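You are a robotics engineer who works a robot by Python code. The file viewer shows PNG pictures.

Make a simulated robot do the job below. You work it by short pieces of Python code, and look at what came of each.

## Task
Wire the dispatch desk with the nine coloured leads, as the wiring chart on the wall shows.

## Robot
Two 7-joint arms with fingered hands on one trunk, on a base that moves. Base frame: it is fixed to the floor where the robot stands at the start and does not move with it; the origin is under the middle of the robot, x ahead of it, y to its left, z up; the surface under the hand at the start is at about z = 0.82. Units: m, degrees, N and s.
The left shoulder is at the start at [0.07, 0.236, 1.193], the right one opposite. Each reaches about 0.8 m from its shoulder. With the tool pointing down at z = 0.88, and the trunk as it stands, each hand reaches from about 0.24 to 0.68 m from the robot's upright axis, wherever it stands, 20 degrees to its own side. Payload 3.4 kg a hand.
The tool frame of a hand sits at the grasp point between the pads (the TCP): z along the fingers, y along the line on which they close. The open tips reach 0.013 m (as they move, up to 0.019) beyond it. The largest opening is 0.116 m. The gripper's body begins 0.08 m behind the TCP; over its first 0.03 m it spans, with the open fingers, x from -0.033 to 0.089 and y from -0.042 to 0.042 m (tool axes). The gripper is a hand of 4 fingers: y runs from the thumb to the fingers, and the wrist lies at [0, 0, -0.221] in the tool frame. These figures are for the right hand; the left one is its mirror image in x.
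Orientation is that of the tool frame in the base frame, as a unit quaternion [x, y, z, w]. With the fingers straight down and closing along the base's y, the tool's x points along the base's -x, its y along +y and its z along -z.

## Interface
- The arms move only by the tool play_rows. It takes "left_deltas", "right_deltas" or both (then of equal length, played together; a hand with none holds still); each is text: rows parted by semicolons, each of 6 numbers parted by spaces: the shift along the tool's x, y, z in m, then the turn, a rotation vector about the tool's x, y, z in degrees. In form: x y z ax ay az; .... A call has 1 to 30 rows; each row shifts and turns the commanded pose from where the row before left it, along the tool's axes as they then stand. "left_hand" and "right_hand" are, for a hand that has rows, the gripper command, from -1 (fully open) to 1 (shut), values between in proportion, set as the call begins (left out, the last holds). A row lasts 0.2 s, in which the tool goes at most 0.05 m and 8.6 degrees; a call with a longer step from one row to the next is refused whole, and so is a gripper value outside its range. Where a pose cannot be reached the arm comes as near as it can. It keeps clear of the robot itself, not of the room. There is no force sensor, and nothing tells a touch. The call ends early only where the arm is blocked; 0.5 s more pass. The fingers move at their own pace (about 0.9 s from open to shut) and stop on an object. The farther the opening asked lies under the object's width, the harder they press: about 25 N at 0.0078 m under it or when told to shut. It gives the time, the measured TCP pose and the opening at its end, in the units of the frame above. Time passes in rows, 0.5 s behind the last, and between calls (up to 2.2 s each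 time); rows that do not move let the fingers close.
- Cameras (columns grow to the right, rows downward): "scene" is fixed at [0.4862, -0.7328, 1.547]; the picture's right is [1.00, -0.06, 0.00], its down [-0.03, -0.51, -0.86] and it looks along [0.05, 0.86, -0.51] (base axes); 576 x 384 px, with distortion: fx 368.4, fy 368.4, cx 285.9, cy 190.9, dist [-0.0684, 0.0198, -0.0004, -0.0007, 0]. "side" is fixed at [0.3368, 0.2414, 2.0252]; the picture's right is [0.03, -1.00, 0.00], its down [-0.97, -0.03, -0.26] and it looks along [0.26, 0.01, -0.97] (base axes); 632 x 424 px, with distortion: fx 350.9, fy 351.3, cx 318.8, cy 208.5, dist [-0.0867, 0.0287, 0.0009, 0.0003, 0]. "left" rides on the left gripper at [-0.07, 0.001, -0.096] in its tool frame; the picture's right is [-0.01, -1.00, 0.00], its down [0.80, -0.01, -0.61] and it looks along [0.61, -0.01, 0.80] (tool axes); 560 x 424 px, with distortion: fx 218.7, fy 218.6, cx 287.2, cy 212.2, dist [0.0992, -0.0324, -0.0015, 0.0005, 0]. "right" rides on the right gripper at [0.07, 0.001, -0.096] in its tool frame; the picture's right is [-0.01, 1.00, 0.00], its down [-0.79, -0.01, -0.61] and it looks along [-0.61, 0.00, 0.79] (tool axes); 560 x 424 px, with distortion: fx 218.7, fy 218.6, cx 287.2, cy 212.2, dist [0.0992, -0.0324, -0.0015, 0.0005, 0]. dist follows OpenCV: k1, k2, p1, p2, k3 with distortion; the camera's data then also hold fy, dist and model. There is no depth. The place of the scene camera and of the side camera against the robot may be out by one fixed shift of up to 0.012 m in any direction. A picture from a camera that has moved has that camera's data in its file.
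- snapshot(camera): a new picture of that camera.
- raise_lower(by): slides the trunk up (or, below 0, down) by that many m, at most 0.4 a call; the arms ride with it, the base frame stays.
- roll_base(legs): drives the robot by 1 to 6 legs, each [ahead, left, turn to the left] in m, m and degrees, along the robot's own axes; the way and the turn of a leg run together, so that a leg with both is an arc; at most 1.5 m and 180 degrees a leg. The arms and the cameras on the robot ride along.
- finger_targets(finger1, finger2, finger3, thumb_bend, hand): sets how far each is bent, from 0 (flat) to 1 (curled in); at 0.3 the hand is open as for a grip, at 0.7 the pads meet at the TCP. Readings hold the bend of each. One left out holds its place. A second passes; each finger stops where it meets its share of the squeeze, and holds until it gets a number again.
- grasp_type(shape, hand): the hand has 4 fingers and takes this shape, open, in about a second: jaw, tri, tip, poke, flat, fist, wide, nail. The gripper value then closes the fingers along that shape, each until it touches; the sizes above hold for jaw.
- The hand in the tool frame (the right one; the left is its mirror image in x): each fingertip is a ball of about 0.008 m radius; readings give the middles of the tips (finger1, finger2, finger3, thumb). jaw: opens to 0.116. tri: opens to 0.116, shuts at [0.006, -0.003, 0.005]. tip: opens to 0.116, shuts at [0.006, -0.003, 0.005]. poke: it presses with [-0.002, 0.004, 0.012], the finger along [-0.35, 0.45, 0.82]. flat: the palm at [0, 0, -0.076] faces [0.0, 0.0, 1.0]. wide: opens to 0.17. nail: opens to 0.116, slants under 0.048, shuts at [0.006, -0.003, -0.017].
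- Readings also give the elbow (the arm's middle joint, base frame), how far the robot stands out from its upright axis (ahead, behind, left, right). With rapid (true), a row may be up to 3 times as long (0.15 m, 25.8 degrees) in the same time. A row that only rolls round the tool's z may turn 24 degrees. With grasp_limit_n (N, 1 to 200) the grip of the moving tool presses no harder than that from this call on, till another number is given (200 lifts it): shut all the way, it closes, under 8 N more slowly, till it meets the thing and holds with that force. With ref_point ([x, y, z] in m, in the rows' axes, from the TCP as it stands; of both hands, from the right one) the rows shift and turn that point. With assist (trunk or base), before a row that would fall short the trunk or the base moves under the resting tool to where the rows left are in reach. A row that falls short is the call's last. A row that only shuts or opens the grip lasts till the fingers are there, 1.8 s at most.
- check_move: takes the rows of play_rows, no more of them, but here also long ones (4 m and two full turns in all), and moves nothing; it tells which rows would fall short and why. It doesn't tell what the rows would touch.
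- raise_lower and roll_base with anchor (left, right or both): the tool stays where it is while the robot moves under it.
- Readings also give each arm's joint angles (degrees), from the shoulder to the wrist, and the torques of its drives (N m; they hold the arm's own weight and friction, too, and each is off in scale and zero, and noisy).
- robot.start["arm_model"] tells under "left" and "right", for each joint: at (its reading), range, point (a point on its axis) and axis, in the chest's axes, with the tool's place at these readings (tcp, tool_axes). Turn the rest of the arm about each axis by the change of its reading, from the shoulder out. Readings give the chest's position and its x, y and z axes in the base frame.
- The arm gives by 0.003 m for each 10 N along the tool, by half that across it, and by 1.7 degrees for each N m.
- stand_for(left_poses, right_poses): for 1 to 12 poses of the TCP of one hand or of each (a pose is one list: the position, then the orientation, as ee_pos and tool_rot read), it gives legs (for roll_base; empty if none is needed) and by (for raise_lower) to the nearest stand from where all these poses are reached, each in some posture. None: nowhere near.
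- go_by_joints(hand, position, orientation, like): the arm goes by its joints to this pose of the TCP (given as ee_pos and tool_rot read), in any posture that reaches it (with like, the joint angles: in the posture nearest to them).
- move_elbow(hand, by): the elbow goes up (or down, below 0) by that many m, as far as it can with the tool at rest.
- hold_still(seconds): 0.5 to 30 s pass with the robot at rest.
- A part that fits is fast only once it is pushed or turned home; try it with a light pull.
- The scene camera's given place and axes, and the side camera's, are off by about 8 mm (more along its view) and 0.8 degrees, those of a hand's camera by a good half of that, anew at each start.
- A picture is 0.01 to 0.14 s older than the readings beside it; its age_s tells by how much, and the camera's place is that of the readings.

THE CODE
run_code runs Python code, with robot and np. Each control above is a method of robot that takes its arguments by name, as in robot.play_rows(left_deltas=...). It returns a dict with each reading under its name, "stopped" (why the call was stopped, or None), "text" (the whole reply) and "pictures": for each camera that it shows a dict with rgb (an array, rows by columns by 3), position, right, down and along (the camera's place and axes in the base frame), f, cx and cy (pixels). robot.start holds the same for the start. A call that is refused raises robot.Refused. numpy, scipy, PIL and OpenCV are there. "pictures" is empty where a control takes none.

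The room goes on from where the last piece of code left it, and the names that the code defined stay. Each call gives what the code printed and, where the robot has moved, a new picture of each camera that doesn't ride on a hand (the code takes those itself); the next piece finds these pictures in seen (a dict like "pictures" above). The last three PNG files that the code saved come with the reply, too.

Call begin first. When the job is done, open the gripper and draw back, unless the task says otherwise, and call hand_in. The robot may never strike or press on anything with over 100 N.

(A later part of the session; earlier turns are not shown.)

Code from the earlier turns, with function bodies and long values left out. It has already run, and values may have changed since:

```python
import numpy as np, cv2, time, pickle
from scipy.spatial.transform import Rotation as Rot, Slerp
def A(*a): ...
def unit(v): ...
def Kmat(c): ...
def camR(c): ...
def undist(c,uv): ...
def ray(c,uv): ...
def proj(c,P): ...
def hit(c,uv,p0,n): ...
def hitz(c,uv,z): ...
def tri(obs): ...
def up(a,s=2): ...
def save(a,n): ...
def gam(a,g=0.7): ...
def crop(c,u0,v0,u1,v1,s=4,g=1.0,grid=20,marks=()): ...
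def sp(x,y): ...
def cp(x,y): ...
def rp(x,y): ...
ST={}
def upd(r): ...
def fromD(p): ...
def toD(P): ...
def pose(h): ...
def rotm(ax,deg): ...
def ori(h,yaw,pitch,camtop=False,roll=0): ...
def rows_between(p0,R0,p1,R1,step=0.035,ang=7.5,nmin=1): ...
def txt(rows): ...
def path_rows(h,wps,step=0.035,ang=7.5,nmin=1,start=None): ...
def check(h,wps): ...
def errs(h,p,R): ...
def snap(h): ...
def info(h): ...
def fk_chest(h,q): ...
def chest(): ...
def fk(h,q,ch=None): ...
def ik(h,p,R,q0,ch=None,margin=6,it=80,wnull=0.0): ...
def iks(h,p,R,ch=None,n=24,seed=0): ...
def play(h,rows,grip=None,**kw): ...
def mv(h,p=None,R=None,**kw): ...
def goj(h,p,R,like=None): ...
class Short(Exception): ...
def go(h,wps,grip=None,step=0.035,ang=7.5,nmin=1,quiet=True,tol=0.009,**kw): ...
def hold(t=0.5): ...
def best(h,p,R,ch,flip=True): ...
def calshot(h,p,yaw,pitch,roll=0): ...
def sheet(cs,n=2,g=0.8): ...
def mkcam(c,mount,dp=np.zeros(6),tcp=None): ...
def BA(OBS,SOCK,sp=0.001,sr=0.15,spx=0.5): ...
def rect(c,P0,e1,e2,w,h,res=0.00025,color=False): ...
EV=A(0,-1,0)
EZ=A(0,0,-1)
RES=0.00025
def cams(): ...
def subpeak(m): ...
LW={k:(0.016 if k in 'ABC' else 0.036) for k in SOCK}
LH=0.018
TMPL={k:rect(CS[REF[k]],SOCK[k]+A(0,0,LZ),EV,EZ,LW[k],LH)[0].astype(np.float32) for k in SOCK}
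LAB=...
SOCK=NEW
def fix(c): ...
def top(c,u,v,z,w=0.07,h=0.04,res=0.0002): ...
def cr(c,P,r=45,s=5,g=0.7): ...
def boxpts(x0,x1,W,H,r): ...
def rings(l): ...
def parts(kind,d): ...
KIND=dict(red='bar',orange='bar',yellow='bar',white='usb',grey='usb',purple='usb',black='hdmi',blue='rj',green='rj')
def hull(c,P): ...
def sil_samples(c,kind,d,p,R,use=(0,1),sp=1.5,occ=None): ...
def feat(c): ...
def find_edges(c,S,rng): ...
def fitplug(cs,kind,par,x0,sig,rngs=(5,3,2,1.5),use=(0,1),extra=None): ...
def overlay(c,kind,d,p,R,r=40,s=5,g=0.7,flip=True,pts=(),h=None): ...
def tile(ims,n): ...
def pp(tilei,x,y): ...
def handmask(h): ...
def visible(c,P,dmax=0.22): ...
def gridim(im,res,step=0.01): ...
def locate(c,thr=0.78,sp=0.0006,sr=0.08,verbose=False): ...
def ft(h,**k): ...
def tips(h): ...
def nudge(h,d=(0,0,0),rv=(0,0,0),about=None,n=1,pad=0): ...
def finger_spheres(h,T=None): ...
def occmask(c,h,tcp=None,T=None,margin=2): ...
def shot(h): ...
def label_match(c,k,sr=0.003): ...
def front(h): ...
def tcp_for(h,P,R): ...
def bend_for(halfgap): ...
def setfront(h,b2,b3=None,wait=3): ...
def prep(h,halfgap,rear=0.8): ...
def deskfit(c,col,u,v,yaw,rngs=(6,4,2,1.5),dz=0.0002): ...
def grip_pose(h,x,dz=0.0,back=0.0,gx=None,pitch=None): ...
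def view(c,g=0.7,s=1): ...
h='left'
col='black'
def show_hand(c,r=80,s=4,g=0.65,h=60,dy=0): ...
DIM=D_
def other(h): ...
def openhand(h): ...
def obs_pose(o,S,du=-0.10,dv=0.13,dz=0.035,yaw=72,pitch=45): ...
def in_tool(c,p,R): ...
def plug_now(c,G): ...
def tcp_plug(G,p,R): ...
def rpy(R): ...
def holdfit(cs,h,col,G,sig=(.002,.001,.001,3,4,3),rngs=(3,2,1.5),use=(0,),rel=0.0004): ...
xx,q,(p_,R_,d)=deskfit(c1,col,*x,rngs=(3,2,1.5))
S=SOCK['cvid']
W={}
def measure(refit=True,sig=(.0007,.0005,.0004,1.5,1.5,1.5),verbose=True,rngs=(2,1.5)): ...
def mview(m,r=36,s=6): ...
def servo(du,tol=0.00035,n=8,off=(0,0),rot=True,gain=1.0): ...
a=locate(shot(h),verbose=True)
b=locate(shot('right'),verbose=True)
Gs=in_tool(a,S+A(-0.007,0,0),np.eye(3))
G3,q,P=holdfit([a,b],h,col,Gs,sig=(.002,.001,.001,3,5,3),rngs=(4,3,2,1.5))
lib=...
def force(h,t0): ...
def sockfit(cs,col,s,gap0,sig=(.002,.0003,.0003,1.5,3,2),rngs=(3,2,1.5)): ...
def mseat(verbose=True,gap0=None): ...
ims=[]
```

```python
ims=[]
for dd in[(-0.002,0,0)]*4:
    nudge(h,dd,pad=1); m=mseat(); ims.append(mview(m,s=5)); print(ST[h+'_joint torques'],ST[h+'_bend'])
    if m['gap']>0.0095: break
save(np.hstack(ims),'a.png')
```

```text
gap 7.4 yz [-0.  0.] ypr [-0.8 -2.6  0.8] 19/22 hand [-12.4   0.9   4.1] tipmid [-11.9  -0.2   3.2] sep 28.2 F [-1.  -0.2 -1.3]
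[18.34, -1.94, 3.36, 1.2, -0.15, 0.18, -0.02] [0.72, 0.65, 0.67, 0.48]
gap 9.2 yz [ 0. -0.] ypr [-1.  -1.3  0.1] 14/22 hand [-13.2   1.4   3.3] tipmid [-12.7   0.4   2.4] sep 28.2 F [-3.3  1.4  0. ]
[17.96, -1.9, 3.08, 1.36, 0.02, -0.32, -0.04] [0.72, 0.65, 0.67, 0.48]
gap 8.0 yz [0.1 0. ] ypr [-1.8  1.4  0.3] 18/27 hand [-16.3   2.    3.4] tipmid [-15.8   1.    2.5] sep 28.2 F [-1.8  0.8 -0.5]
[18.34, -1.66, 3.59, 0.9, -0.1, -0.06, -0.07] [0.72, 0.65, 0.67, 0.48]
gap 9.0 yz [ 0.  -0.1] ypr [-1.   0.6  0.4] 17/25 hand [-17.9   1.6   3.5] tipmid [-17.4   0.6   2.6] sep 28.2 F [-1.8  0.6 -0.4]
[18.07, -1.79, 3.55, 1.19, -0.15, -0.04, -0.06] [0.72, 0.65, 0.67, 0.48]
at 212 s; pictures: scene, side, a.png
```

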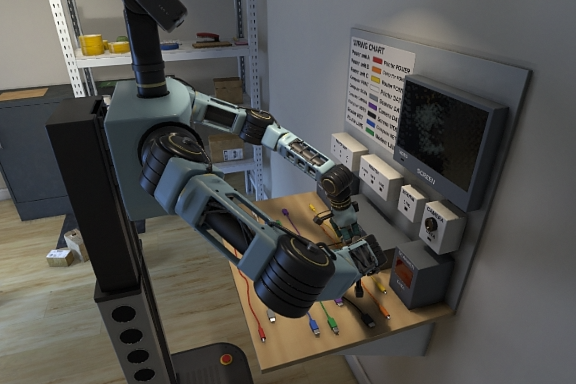

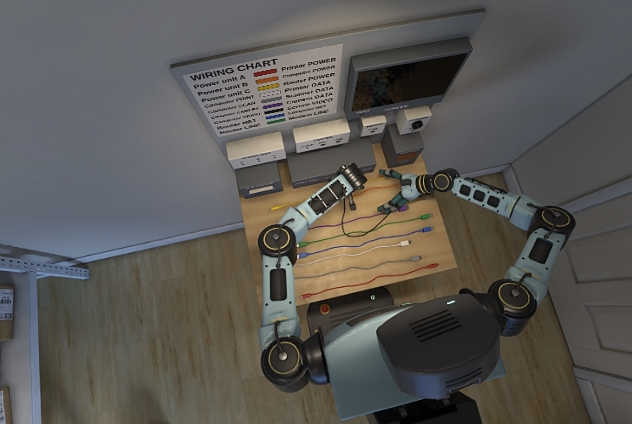

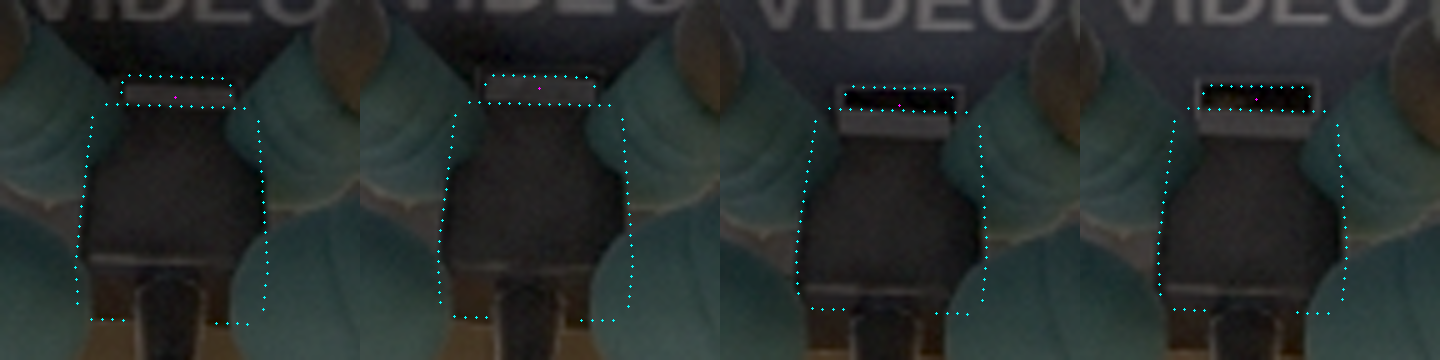

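```python
a=locate(shot(h)); Gs=in_tool(a,S+A(-0.0135,0.001,-0.001),np.eye(3))
G,q,P=holdfit([a],h,col,Gs,sig=(.002,.001,.001,3,5,3),rngs=(4,3,2,1.5)); print(P[0][0]-S,rpy(P[0][1]),q, G[0]-front(h))
W['G']=G; ims=[overlay(a,'hdmi',d,*P[0][:2],r=36,s=5,pts=[S],g=0.5)]
nudge(h,(-0.012,0,0),n=2)
print(tips(h)[1:3].ravel(),ST[h+'_bend'])
r=ft(h,finger2=0.85,finger3=0.85); print(tips(h)[1:3].ravel(),ST[h+'_bend']); print([l for l in r['text'].split('\n') if not l.startswith('right')])
hold(1); print(tips(h)[1:3].ravel(),ST[h+'_bend'])
m=measure(sig=(.002,.001,.002,3,5,3),rngs=(4,3,2,1.5)); ims.append(mview(m,s=5))
save(np.hstack(ims),'a.png')
```

```text
[-0.0138  0.0004 -0.0004] [-1.7 -2.3  1.5] {'n': 23, 'good': 22, 'med': 0.15, 'dx': array([-0.3, -0.2,  0. ,  1.4, -2.3, -1.7])} [0.0031 0.0013 0.0047]
[ 0.0191  0.0151  0.0073  0.0195 -0.013   0.0047] [0.72, 0.65, 0.67, 0.48]
[ 0.0191  0.0151  0.0073  0.0195 -0.013   0.0047] [0.72, 0.65, 0.68, 0.48]
['clock: 214.1', 'left_ee_pos: [0.7233, 0.163, 0.8559]', 'left_tool_rot: [0.986, 0.125, 0.114, -0.012]', 'left_gripper_width: 0.0123', 'left_shape: fingers', 'left_bend: [0.72, 0.65, 0.68, 0.48]', 'left_fingertips: [[-0.0183, 0.0138, -0.0182], [0.0191, 0.0151, 0.0073], [0.0195, -0.013, 0.0047], [-0.0185, -0.0138, -0.017]]', 'left_joint angles: [67.9, 3.6, -96.4, 63.4, 60.3, -67.8, -22.2]', 'left_joint torques: [18.23, -1.9, 3.9, 1.09, -0.1, 0.02, -0.04]', 'left_elbow: [0.4611, 0.3515, 1.1663]', 'trunk travel left (down, up): [-0.778, 0.162]', 'robot x, y, heading: [0.2031, 0.056, 14.6]', 'stands out: [0.563, 0.263, 0.294, 0.523]', 'chest position: [0.208, 0.0524, 1.2726]', 'chest axes: [[0.9682, 0.2501, -0.003], [-0.2501, 0.9682, 0.0012], [0.0032, -0.0004, 1.0]]']
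[ 0.0191  0.0151  0.0073  0.0195 -0.013   0.0047] [0.72, 0.65, 0.68, 0.48]
tip [-17.3    0.23   0.67] gap 26.3 ypr [-1.6 -2.9  1.3] dG [ 0.1 -0.2  0.1 -0.1 -0.7  0.1] 23/23 ['cvid']
at 215 s; pictures: scene, side, a.png
```

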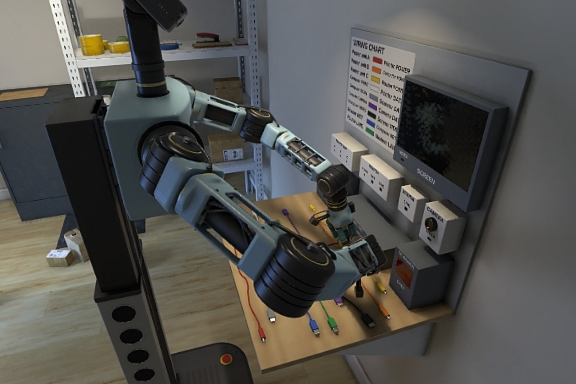

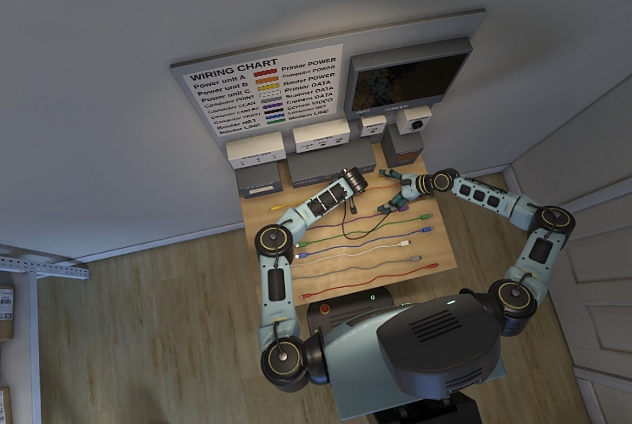

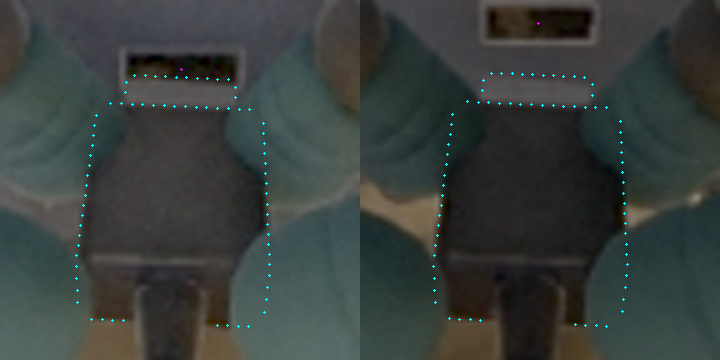

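```python
W['G']=m['G']
m=servo(-0.002,off=(0,0.0002)); ims=[mview(m,s=5)]
W['t0']=A(ST[h+'_joint torques'])
for i in range(4):
    nudge(h,(0.0015,0,0),pad=1); m=measure(sig=(.001,.0005,.0004,1.5,2,1.5)); print(force(h,W['t0']).round(1),(m['c']['tcp'][0]+m['c']['tcp'][1]@front(h)-S)*1e3)
    ims.append(mview(m,s=5))
save(tile(ims,3),'a.png')
```

```text
tip [-17.3    0.24   0.66] gap 26.3 ypr [-1.4 -2.9  1.3] dG [ 0.  -0.1 -0.   0.   0.   0.2] 22/22 ['cvid']
tip [-2.55 -1.1   0.1 ] gap 11.5 ypr [-0.5 -0.1  0.3] dG [ 0.  -0.1  0.   0.3 -0.2  0. ] 23/24 []
tip [-1.97 -0.85  0.24] gap 11.0 ypr [-0.5 -0.1  0.3] dG [ 0.  -0.1  0.   0.2 -0.2  0.1] 24/24 []
tip [-1.58 -0.62  0.24] gap 10.6 ypr [-0.6 -0.8  0.6] dG [-0.  -0.1  0.1  0.5 -0.9 -0.2] 22/25 ['cvid']
tip [-2.16 -0.91 -0.64] gap 11.2 ypr [-0.3 -0.2  0.2] dG [ 0.  -0.1  0.   0.1 -0.3  0.1] 25/25 []
tip [-2.03  0.15  1.56] gap 11.0 ypr [-0.4 -0.1  0.3] dG [ 0.  -0.1  0.   0.2 -0.3  0. ] 24/24 []
tip [-1.8  -0.26 -0.79] gap 10.8 ypr [-0.4 -0.1  0.4] dG [ 0.  -0.1  0.   0.3 -0.2  0. ] 23/24 []
tip [-1.77  0.02 -0.1 ] gap 10.8 ypr [-0.6 -0.6  0.5] dG [ 0.  -0.2  0.1  0.4 -0.7 -0.1] 20/24 []
tip [-0.38  0.92  0.57] gap 9.4 ypr [-0.5 -0.1  0.2] dG [-0.  -0.2 -0.   0.1 -0.2  0. ] 21/24 []
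[ 2.7 -1.4 -2. ] [-13.3767   2.6634   4.3154]
tip [0.02 0.39 0.57] gap 9.0 ypr [-0.5 -0.8  0.4] dG [-0.3 -0.2 -0.   0.3 -0.9 -0.1] 17/20 ['cvid']
[ 4.4 -0.9 -3.2] [-12.6433   2.2217   4.0266]
tip [ 0.93 -0.07  0.26] gap 8.1 ypr [-0.6  0.5  0.8] dG [-0.1 -0.5 -0.1  0.7  0.4 -0.1] 20/22 []
[ 4.3  0.2 -1.1] [-12.0019   2.0379   4.2952]
tip [1.48 1.2  0.65] gap 7.5 ypr [-1.4  0.8  0.7] dG [-0.3  0.  -0.1  0.7  0.7 -0.8] 15/20 []
[ 6.7  0.  -2.5] [-11.2598   3.1266   4.8447]
at 222 s; pictures: scene, side, a.png
```

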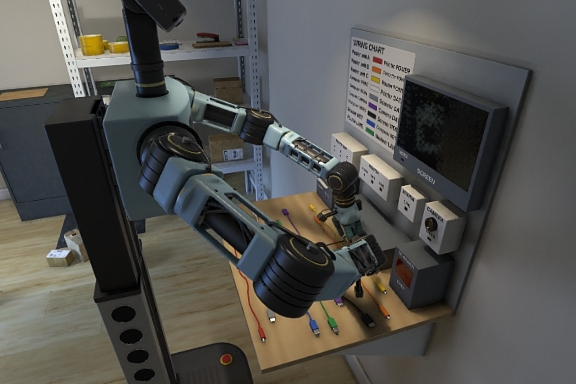

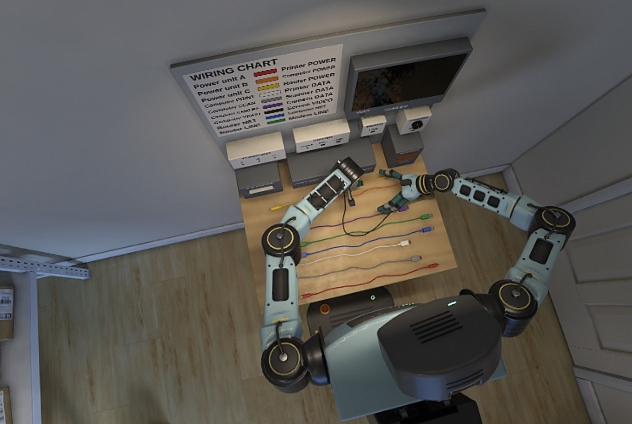

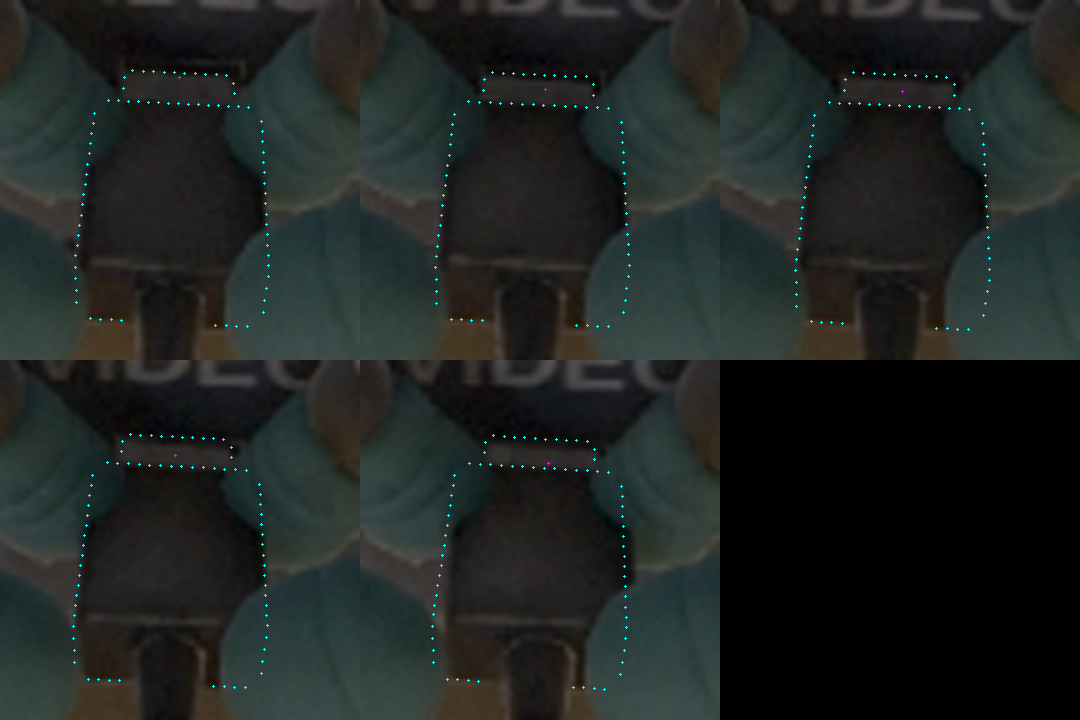

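```python
lib=r'''
def hp(im,mk=None):
    f=np.log(im.astype(np.float32)+6); mk=np.ones_like(f) if mk is None else mk
    b=cv2.GaussianBlur(f*mk,(0,0),9)/(cv2.GaussianBlur(mk,(0,0),9)+1e-3); return cv2.GaussianBlur((f-b)*mk,(0,0),1.0)
THP={k:hp(v) for k,v in TMPL.items()}
def label_match(c,k,sr=0.003):
    P0=LAB[k]; d=P0-c['position']
    if d@c['along']<0.03 or np.linalg.norm(d)>0.4 or unit(d)[0]<0.25 or unit(d)@c['along']<0.55: return None
    im,uv=rect(c,P0,EV,EZ,LW[k]+2*sr,LH+2*sr); T=THP[k]; o=(im.shape[0]-T.shape[0])//2; o2=(im.shape[1]-T.shape[1])//2
    bad0=cv2.remap(c['occ'].astype(np.uint8),uv[...,0],uv[...,1],cv2.INTER_NEAREST,borderMode=cv2.BORDER_CONSTANT,borderValue=1)
    bad=cv2.dilate(bad0,np.ones((7,7),np.uint8))[o:o+T.shape[0],o2:o2+T.shape[1]]; mk=(bad==0).astype(np.float32)
    T0=TMPL[k]; txt_=np.abs(T0-np.median(T0))>0.4*np.abs(T0-np.median(T0)).max()
    fr=(mk*txt_).sum()/txt_.sum()
    if fr<0.33: return None
    m=np.nan_to_num(cv2.matchTemplate(hp(im,(bad0==0).astype(np.float32)),T,cv2.TM_CCOEFF_NORMED,mask=mk),nan=0,posinf=0,neginf=0)
    x,y,s=subpeak(m); off=(x-(m.shape[1]-1)/2)*RES*EV+(y-(m.shape[0]-1)/2)*RES*EZ
    return off,s,proj(c,P0+off)
'''
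open('lib10.py','w').write(lib); exec(lib)
print(label_match(m['c'],'cvid'))
W['gap']=0.007; m=mseat(); ims=[mview(m,s=5)]
nudge(h,(0.001,-0.001,0),pad=1); m=mseat(); ims.append(mview(m,s=5))
setfront(h,0.61); m=mseat(); ims.append(mview(m,s=5))
nudge(h,(-0.012,0,0.002),n=3); m=mseat(); ims.append(mview(m,s=5))
b=locate(shot('right'))
save(np.hstack(ims),'a.png'); save(overlay(b,'hdmi',d,m['p'],m['R'],r=45,s=6,g=0.55,pts=[S]),'b.png')
```

```text
(array([-0.    ,  0.0005,  0.0002]), 0.9429329037666321, array([280.3196, 251.9943]))
gap 7.0 yz [-0. -0.] ypr [-0.8  0.8  0.4] 20/22 hand [-11.4   2.7   4.7] tipmid [-11.3  -0.2   4. ] sep 26.7 F [ 6.7  0.  -2.5]
gap 6.7 yz [-0. -0.] ypr [0.1 1.5 0.4] 19/22 hand [-10.9   2.5   4.8] tipmid [-10.8  -0.5   4.1] sep 26.7 F [ 7.6 -1.3 -3.1]
gap 7.5 yz [0.4 0.2] ypr [-4.2 -2.4 -0.6] 42/49 hand [-7.8  3.2  3.6] tipmid [-7.3  3.8  4. ] sep 44.4 F [ 0.5 -0.1 -1.3]
gap 5.9 yz [0.2 0.1] ypr [-2.8 -1.  -0.5] 22/61 hand [-19.8   2.6   7.9] tipmid [-19.3   3.1   8.4] sep 44.4 F [ 0.6 -0.4 -2.1]
at 225 s; pictures: scene, side, a.png, b.png
```

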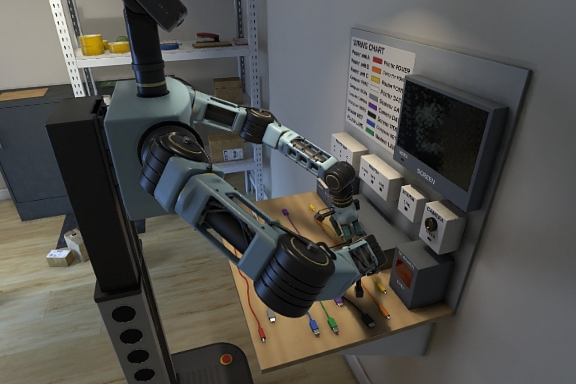

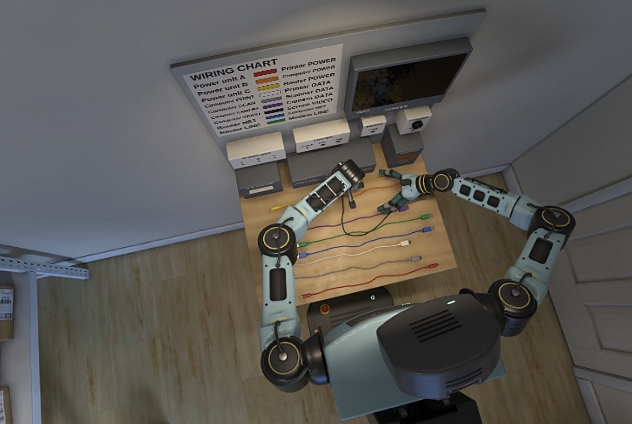

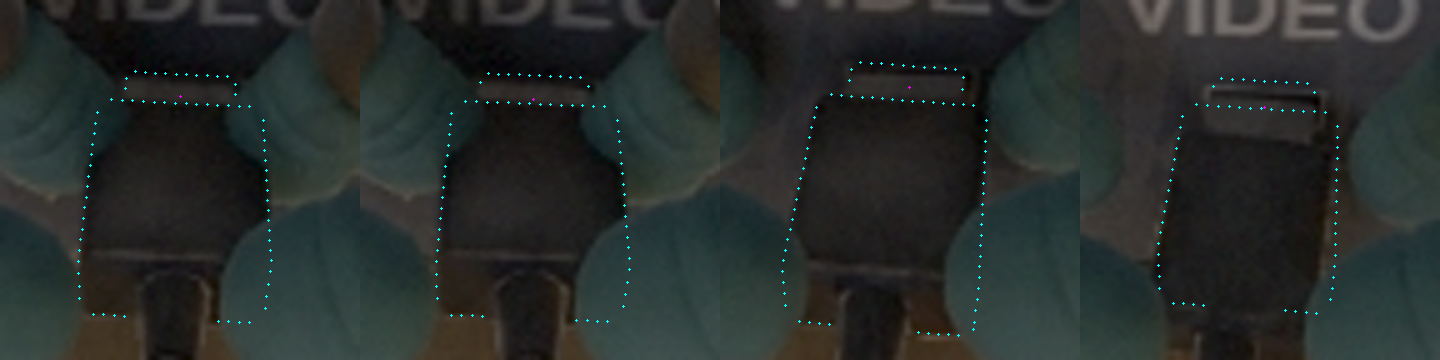

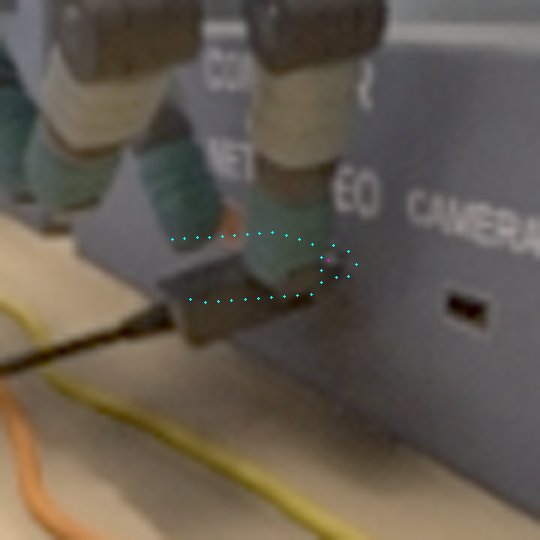

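```python
a=m['c']; b['occ']=b['occ']|occmask(b,h,a['tcp'],a['tips'],margin=1)
R0=rotm('z',-4)@rotm('y',-17)
Gs=in_tool(a,S-R0[:,0]*0.008,R0)
G,q,P=holdfit([a,b],h,col,Gs,sig=(.002,.001,.001,3,5,3),rngs=(5,3,2,1.5)); print(P[0][0]-S,rpy(P[0][1]),q)
save(np.hstack([overlay(a,'hdmi',d,*P[0][:2],r=36,s=8,pts=[S],g=0.5),overlay(b,'hdmi',d,*P[1][:2],r=36,s=8,g=0.5,pts=[S])]),'a.png')
```

```text
[-0.0079  0.0011 -0.002 ] [ -5.5 -17.7   1.6] {'n': 77, 'good': 74, 'med': 0.17, 'dx': array([-0.2,  0.9,  0.2,  1.1, -0.7, -1.4, -0. ,  0. ,  0. ])}
at 225 s; pictures: a.png
```

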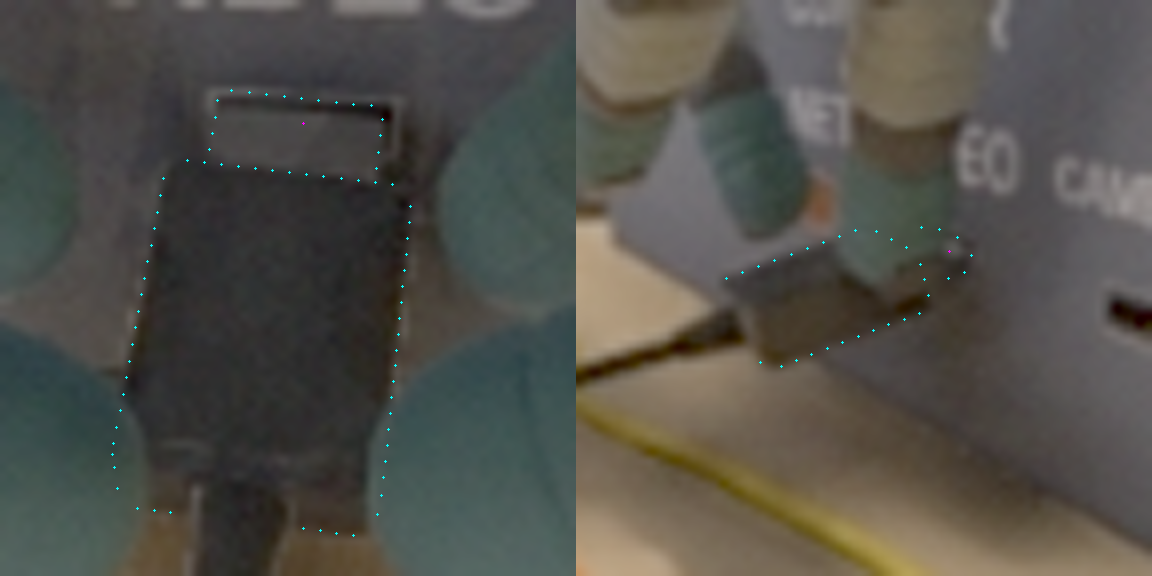

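```python
pp_,Rp=P[0][:2]
Rh=Rp@ori(h,0,15); tp=tcp_for(h,pp_-Rp[:,0]*0.019+Rp[:,2]*0.0003,Rh)
mv(h,tp+A(0,0,0.008),Rh,step=0.005,ang=4); mv(h,tp,Rh,step=0.004); hold()
a=locate(shot(h),verbose=True); e=tp-a['tcp'][0]; print(e)
if np.abs(e).max()>0.0008: nudge(h,e*0.8,pad=1); a=locate(shot(h)); print(tp-a['tcp'][0])
G,q,P=holdfit([a],h,col,in_tool(a,pp_,Rp),sig=(.001,.001,.0005,2,2,2),rngs=(3,2,1.5)); print(P[0][0]-S,rpy(P[0][1]),q, 'tips in plug',(a['tcp'][0]+a['tips'][1:3]@a['tcp'][1].T-P[0][0])@P[0][1])
ims=[overlay(a,'hdmi',d,*P[0][:2],r=40,s=6,pts=[S],g=0.5)]
ft(h,finger2=0.8,finger3=0.8); print(tips(h)[1:3].ravel()); hold(1); print(tips(h)[1:3].ravel())
a=locate(shot(h)); G,q,P=holdfit([a],h,col,G,sig=(.001,.001,.0005,3,3,3),rngs=(3,2,1.5)); print(P[0][0]-S,rpy(P[0][1]),q, 'tips in plug',(a['tcp'][0]+a['tips'][1:3]@a['tcp'][1].T-P[0][0])@P[0][1])
ims.append(overlay(a,'hdmi',d,*P[0][:2],r=40,s=6,pts=[S],g=0.5)); b=locate(shot('right')); ims.append(overlay(b,'hdmi',d,*P[0][:2],r=40,s=6,pts=[S],g=0.5))
save(np.hstack(ims),'a.png')
```

```text
[('cvid', 0.95)] [ 0.02  0.33 -0.01]
[-0.0001  0.0008  0.0002]
[-0.0075  0.001  -0.0009] [ -5.8 -20.    1.9] {'n': 66, 'good': 46, 'med': 0.16, 'dx': array([ 0.7,  0. ,  0.4,  0.3, -2.3, -0.2])} tips in plug [[-0.0186 -0.0224 -0.0004]
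 [-0.0191  0.0199  0.0018]]
[ 0.0191  0.0164  0.004   0.0186 -0.0162  0.0031]
[ 0.0191  0.0164  0.004   0.0186 -0.0162  0.0031]
[-0.0069  0.0008 -0.001 ] [ -5.8 -18.6   2.5] {'n': 42, 'good': 36, 'med': 0.15, 'dx': array([ 0.3, -0.1,  0.1,  0.6,  1.4, -0. ])} tips in plug [[-0.0199 -0.017   0.0009]
 [-0.0209  0.0156  0.0011]]
at 230 s; pictures: scene, side, a.png
```

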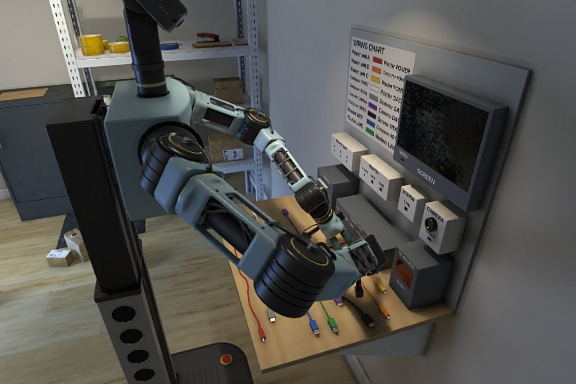

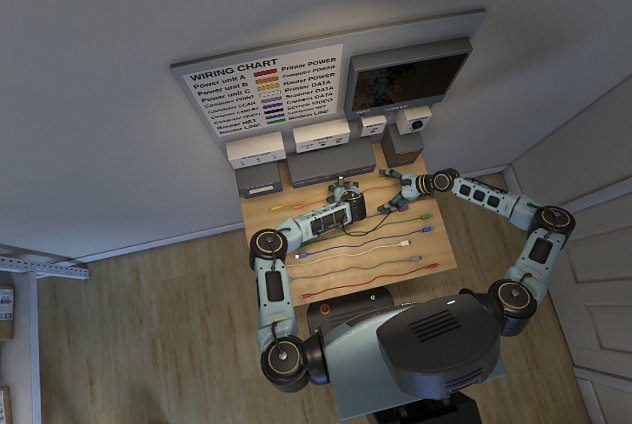

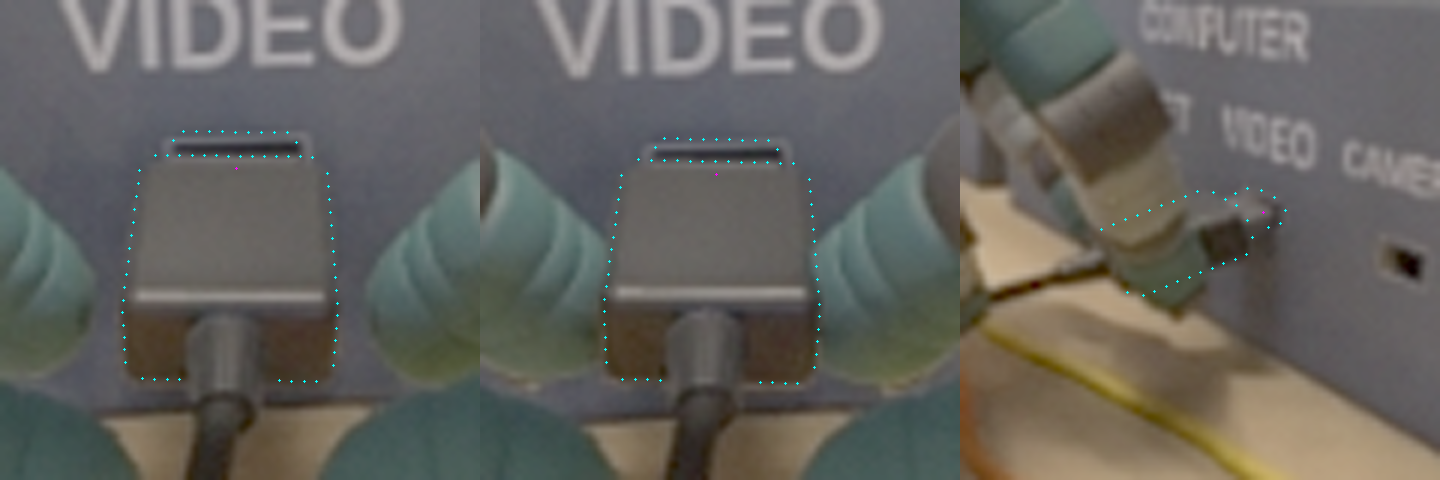

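```python
lib=r'''
def measure2(sig=(.0015,.001,.001,2,3,2),rngs=(3,2,1.5),use=(0,),show=True):
    h,col=W['h'],W['col']; a=locate(shot(h)); b=locate(shot(other(h))); b['occ']=b['occ']|occmask(b,h,a['tcp'],a['tips'],margin=0)
    G,q,P=holdfit([a,b],h,col,W['G'],sig=sig,rngs=rngs,use=use); p,R,d=P[0]; S=SOCK[W['s']]; kind=KIND[col]
    print('2view tip',((p+R[:,0]*d[3]-S)*1e3).round(1),rpy(R),q,'tips in plug',(((a['tcp'][0]+a['tips'][1:3]@a['tcp'][1].T-p)@R)*1e3).round(1).ravel(),a['labels'],b['labels'])
    im=np.hstack([overlay(a,kind,d,*P[0][:2],r=40,s=6,pts=[S],g=0.55),overlay(b,kind,d,*P[1][:2],r=30,s=8,g=0.55,pts=[S])])
    return G,im,a,b
'''
open('lib11.py','w').write(lib); exec(lib)
G=in_tool(a,pp_,Rp); W['G']=G
nudge(h,(-0.01,0,-0.001),n=3)
mv(h,*tcp_plug(G,S+A(-0.022,0,0),np.eye(3)),step=0.005,ang=3); hold()
G2,im,a,b=measure2(); save(im,'a.png')
```

```text
2view tip [-12.6   0.9  -0.3] [-0.3  0.5 -0.3] {'n': 50, 'good': 48, 'med': 0.02, 'dx': array([ 0.5, -0. ,  0.5, -0.3,  0.8, -0.1,  0.1, -0. ,  0.1])} tips in plug [-19.2 -17.1   0.4 -20.1  15.5   1.2] ['cvid'] ['ccam', 'cscan']
at 233 s; pictures: scene, side, a.png
```

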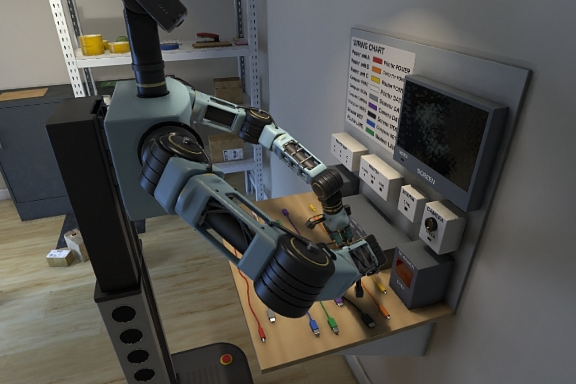

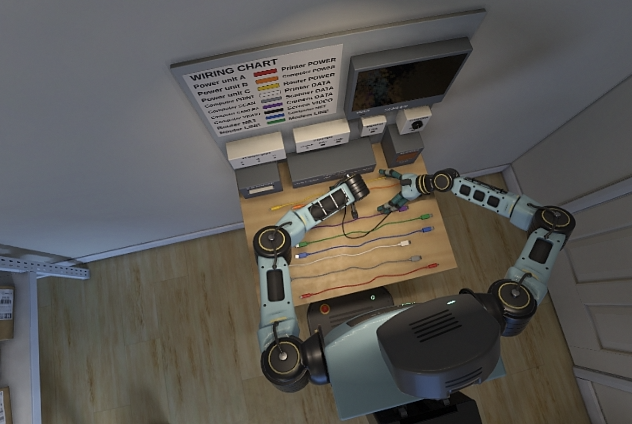

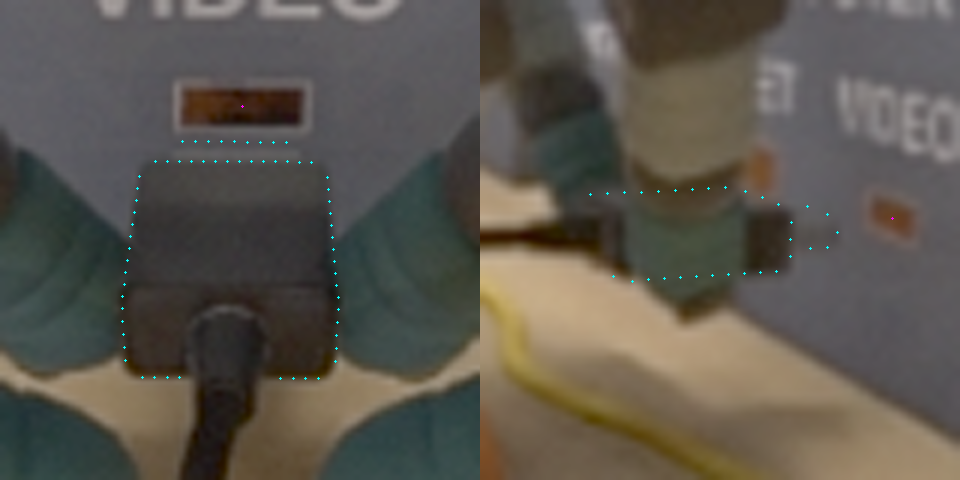

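```python
W['G']=G2
m=servo(-0.002,off=(0,0.0)); ims=[mview(m,s=5)]
W['t0']=A(ST[h+'_joint torques'])
for i in range(7):
    nudge(h,(0.0018,0,0),pad=1); m=measure(sig=(.001,.0005,.0004,1.5,2,1.5)); F=force(h,W['t0']); print('   F',F.round(1),((m['c']['tcp'][0]+m['c']['tcp'][1]@front(h)-S)*1e3).round(1),'sep',np.linalg.norm(tips(h)[1]-tips(h)[2]).round(4))
    ims.append(mview(m,s=5))
    if abs(rpy(m['R'])[1])>6 or abs(m['q']['dx'][0])>1.5: break
save(tile(ims,4),'a.png')
```

```text
tip [-12.62   0.84  -0.26] gap 21.6 ypr [-0.4  0.5 -0.4] dG [-0.  -0.   0.  -0.1 -0.  -0.1] 38/38 ['cvid']
tip [-1.23 -0.36 -1.29] gap 10.2 ypr [-0.4  0.6 -0.4] dG [ 0.  -0.  -0.  -0.2 -0.  -0.1] 24/38 ['cvid']
tip [-2.45 -0.86  0.06] gap 11.4 ypr [-0.5  0.5 -0.4] dG [-0.  -0.   0.  -0.1 -0.  -0.1] 23/38 ['cvid']
tip [-1.89  1.03  0.45] gap 10.9 ypr [-0.3  0.4 -0.3] dG [-0.   0.   0.  -0.1 -0.1 -0. ] 24/38 ['cvid']
tip [-2.45 -0.51  0.01] gap 11.5 ypr [-0.5  0.5 -0.4] dG [ 0.  -0.   0.  -0.1 -0.1 -0.1] 25/38 ['cvid']
tip [-1.89 -0.24  0.12] gap 10.9 ypr [-0.4  0.5 -0.4] dG [ 0.  -0.   0.  -0.1 -0.1 -0.1] 26/38 ['cvid']
tip [0.28 0.29 0.24] gap 8.7 ypr [-0.  -1.5 -0.2] dG [ 0.2  0.   0.1 -0.  -2.1  0.3] 37/40 ['cvid']
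   F [ 0.6 -0.7 -1.6] [-28.   -0.4  -1.1] sep 0.0326
tip [0.14 0.02 0.89] gap 8.9 ypr [ 0.  -1.  -0.2] dG [ 0.1  0.1  0.1  0.1 -1.5  0.3] 36/40 ['cvid']
   F [ 1.1 -0.1  0.2] [-28.1  -0.7  -0.2] sep 0.0326
tip [ 2.51 -0.08  0.17] gap 6.5 ypr [-0.1  0.5 -0.2] dG [-0.1  0.  -0.  -0.1 -0.1  0.2] 36/37 ['cvid']
   F [ 3.7 -1.2 -1. ] [-25.5  -0.7  -0.1] sep 0.0318
tip [3.42 0.04 0.54] gap 5.6 ypr [-0.7  0.3  0.8] dG [-0.3 -0.  -0.1  1.1 -0.3 -0.3] 19/36 ['cvid']
   F [ 5.4 -1.2 -0.9] [-24.4  -0.3   0.2] sep 0.0318
tip [4.06 0.17 0.86] gap 4.9 ypr [-0.6 -0.7 -0.4] dG [-0.5 -0.1 -0.1 -0.2 -1.4 -0.2] 37/39 ['cvid']
   F [ 7.4 -1.5 -1.6] [-23.6  -0.2   0.1] sep 0.0318
tip [5.15 0.01 1.77] gap 3.8 ypr [-0.4 -3.  -0. ] dG [-0.2 -0.   0.1  0.2 -3.6 -0.1] 30/38 ['cvid']
   F [10.1 -2.2 -2.6] [-22.7  -0.4  -0.1] sep 0.0318
tip [10.01  0.06 -0.32] gap -1.0 ypr [-0.3  0.4 -0.3] dG [-0.2 -0.  -0.  -0.  -0.1  0. ] 1/29 ['cvid']
   F [ 3.4 -0.5 -2.4] [-17.9  -0.5  -0.6] sep 0.0253
at 241 s; pictures: scene, side, a.png
```

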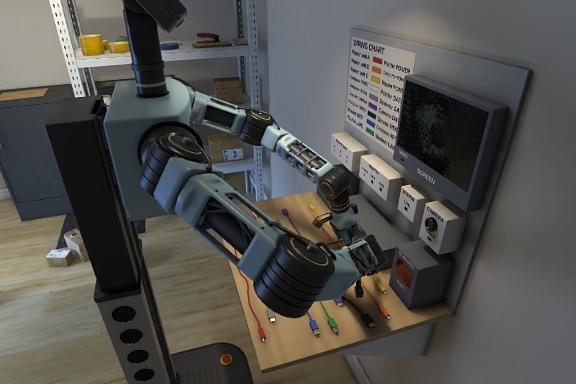

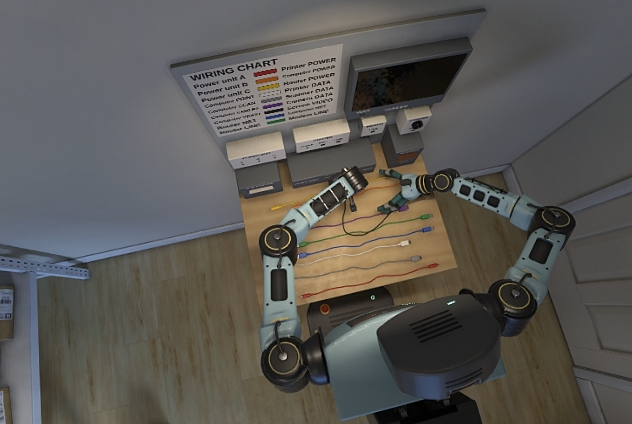

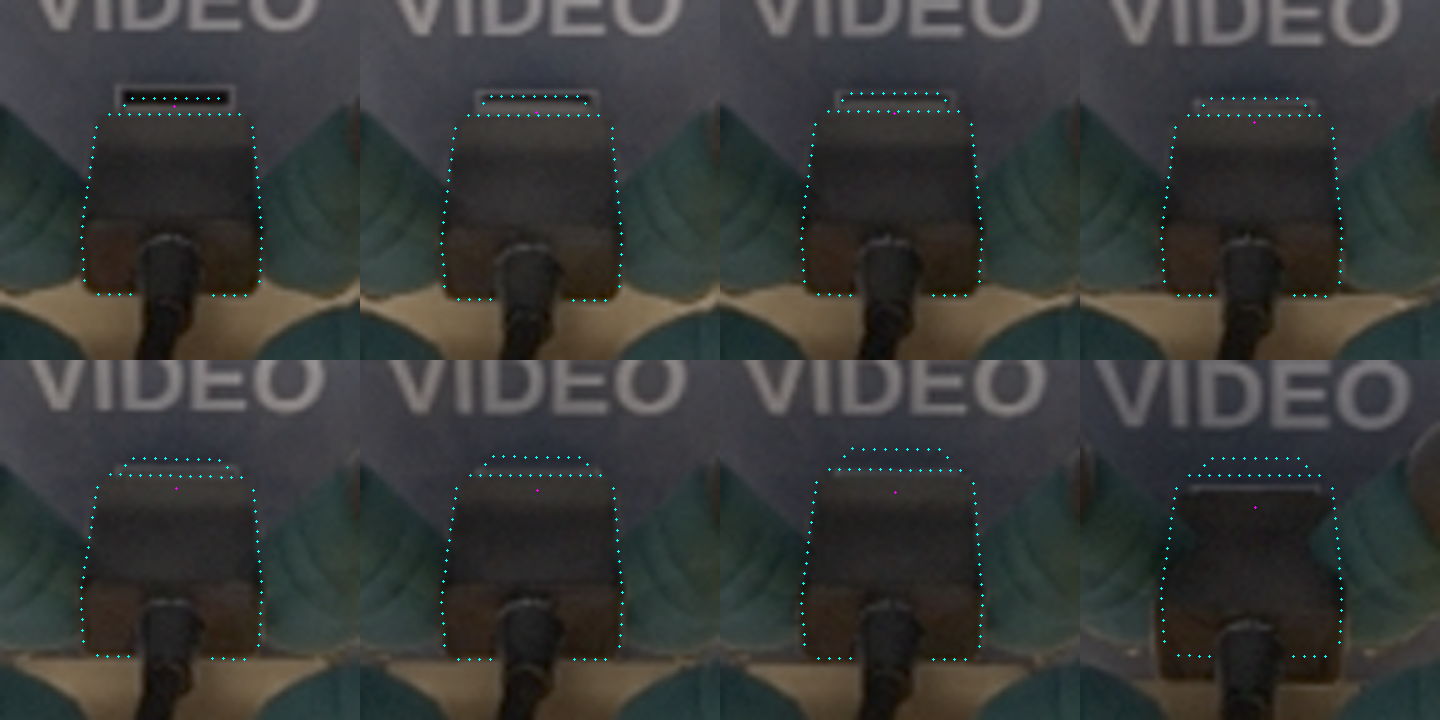

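```python
W['gap']=0.0045; m=mseat()
W['G']=in_tool(m['c'],m['p'],m['R'])
G2,im,a,b=measure2(); save(im,'a.png')
```

```text
gap 5.7 yz [ 0.1 -0.1] ypr [-1.3  0.4 -0.1] 29/35 hand [-17.8  -0.3  -0.3] tipmid [-18.    0.2   2.8] sep 25.3 F [ 3.4 -0.5 -2.4]
2view tip [ 2.9 -0.6  0.1] [-1.7  0.3  0.5] {'n': 49, 'good': 43, 'med': 0.13, 'dx': array([-0.4, -0.6,  0.1,  0.6, -0.1, -0.4, -0. ,  0. ,  0.1])} tips in plug [-11.6 -12.3   2.6 -12.2  13.    2.6] ['cvid'] ['ccam', 'cscan']
at 245 s; pictures: a.png
```

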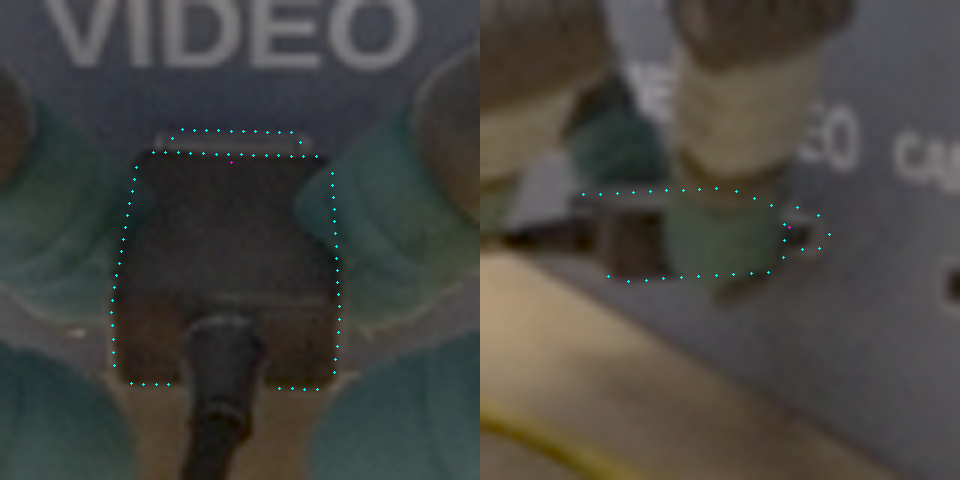

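```python
ims=[]
for i in range(5):
    nudge(h,(0.0018,0,-0.0002),pad=1); m=mseat(); ims.append(mview(m,s=4)); print('    ',ST[h+'_joint torques'],tips(h)[1:3].ravel())
    if m['T'][:,0].max()>-0.011: break
save(np.hstack(ims),'a.png')
```

```text
gap 5.5 yz [ 0.1 -0.1] ypr [-0.7 -0.3 -0.6] 34/35 hand [-17.   -0.1  -0.5] tipmid [-17.6   0.9   2.4] sep 26.2 F [ 5.  -1.2 -2.7]
     [20.23, -0.82, 4.22, 0.0, -0.7, 0.69, -0.13] [ 0.0195  0.0121  0.002   0.019  -0.0141  0.002 ]
gap 5.2 yz [ 0. -0.] ypr [-0.1 -0.3 -0.1] 33/37 hand [-16.7  -0.5  -0.4] tipmid [-17.2   0.5   2.5] sep 26.2 F [ 5.7 -2.1 -0.4]
     [22.67, -1.8, 4.55, 0.02, -0.8, 1.04, -0.11] [ 0.0195  0.0121  0.002   0.019  -0.0141  0.002 ]
gap 4.8 yz [-0. -0.] ypr [0.3 0.8 0. ] 35/36 hand [-15.2  -0.6  -0.2] tipmid [-15.8   0.5   2.8] sep 26.2 F [ 9.1 -3.1 -2.7]
     [22.69, -1.37, 4.66, -0.62, -1.19, 1.47, -0.09] [ 0.0195  0.0121  0.002   0.019  -0.0141  0.002 ]
gap 4.9 yz [ 0.  -0.2] ypr [ 0.1  1.9 -0.2] 28/31 hand [-13.1  -0.3  -0.9] tipmid [-13.7   0.7   2.1] sep 26.2 F [ 9.3 -2.2 -3.2]
     [22.56, -0.98, 4.47, -1.14, -1.24, 1.3, -0.05] [ 0.0195  0.0121  0.002   0.019  -0.0141  0.002 ]
gap 4.9 yz [0.1 0. ] ypr [-2.2  0.9  0.2] 14/26 hand [-9.7 -0.1 -1.1] tipmid [-10.3   0.3   1.8] sep 25.1 F [2.4 0.6 0.2]
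     [20.64, -0.82, 3.92, 0.41, -0.59, 0.19, -0.03] [ 0.0195  0.0121  0.002   0.019  -0.013   0.002 ]
at 248 s; pictures: scene, side, a.png
```

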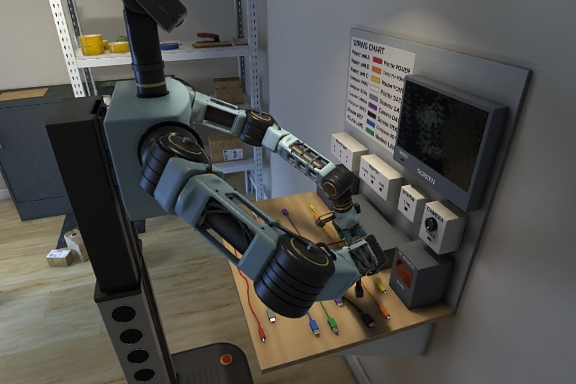

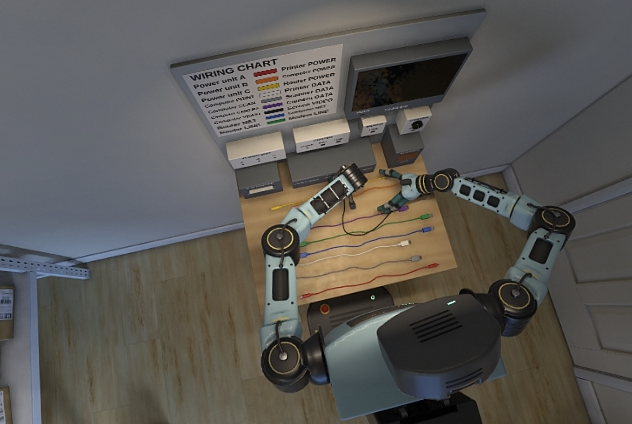

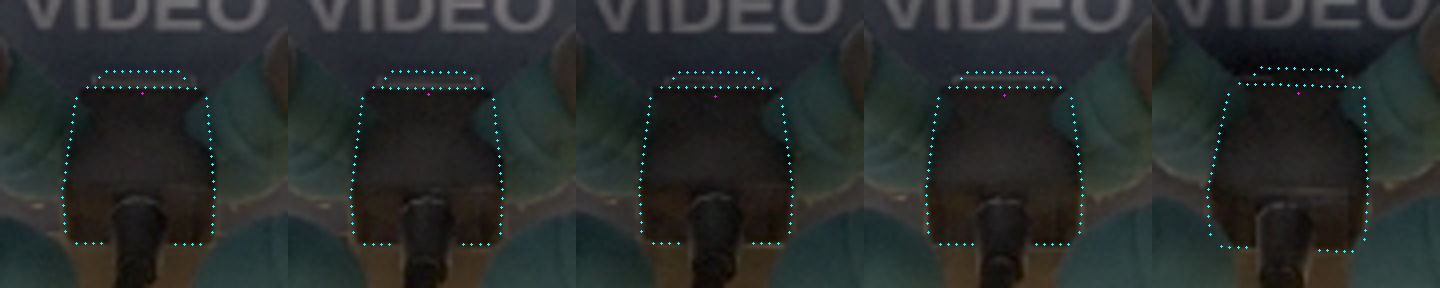

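```python
nudge(h,(-0.0008,0,0),pad=1)
setfront(h,0.61); m=mseat(); ims=[mview(m,s=5)]
nudge(h,(-0.014,0,0.003),n=3); m=mseat(); ims.append(mview(m,s=5))
W['G']=in_tool(m['c'],m['p'],m['R'])
G2,im,a,b=measure2(sig=(.002,.001,.002,3,6,3),rngs=(5,3,2,1.5)); save(np.hstack(ims),'a.png'); save(im,'b.png')
```

```text
gap 3.8 yz [-0.1  0.2] ypr [-2.5 -1.1  0.4] 50/68 hand [-9.8 -0.  -1.5] tipmid [-10.1  -0.2  -1.2] sep 43.3 F [-0.1  0.  -1.2]
gap 3.7 yz [-0.   0.1] ypr [-2.6 -1.   0.4] 60/72 hand [-23.3  -0.2   2.1] tipmid [-23.6  -0.3   2.5] sep 43.2 F [-0.4  0.4 -0.6]
2view tip [ 4.9 -0.6  2.8] [-3.3 -5.2 -0.6] {'n': 86, 'good': 77, 'med': 0.16, 'dx': array([-0.3, -0.1,  0.8, -1. , -4.2, -0.8, -0.1,  0. , -0. ])} tips in plug [-18.  -22.9   1.6 -20.7  20.2   2.9] ['cvid'] ['ccam', 'cscan']
at 251 s; pictures: scene, side, a.png, b.png
```

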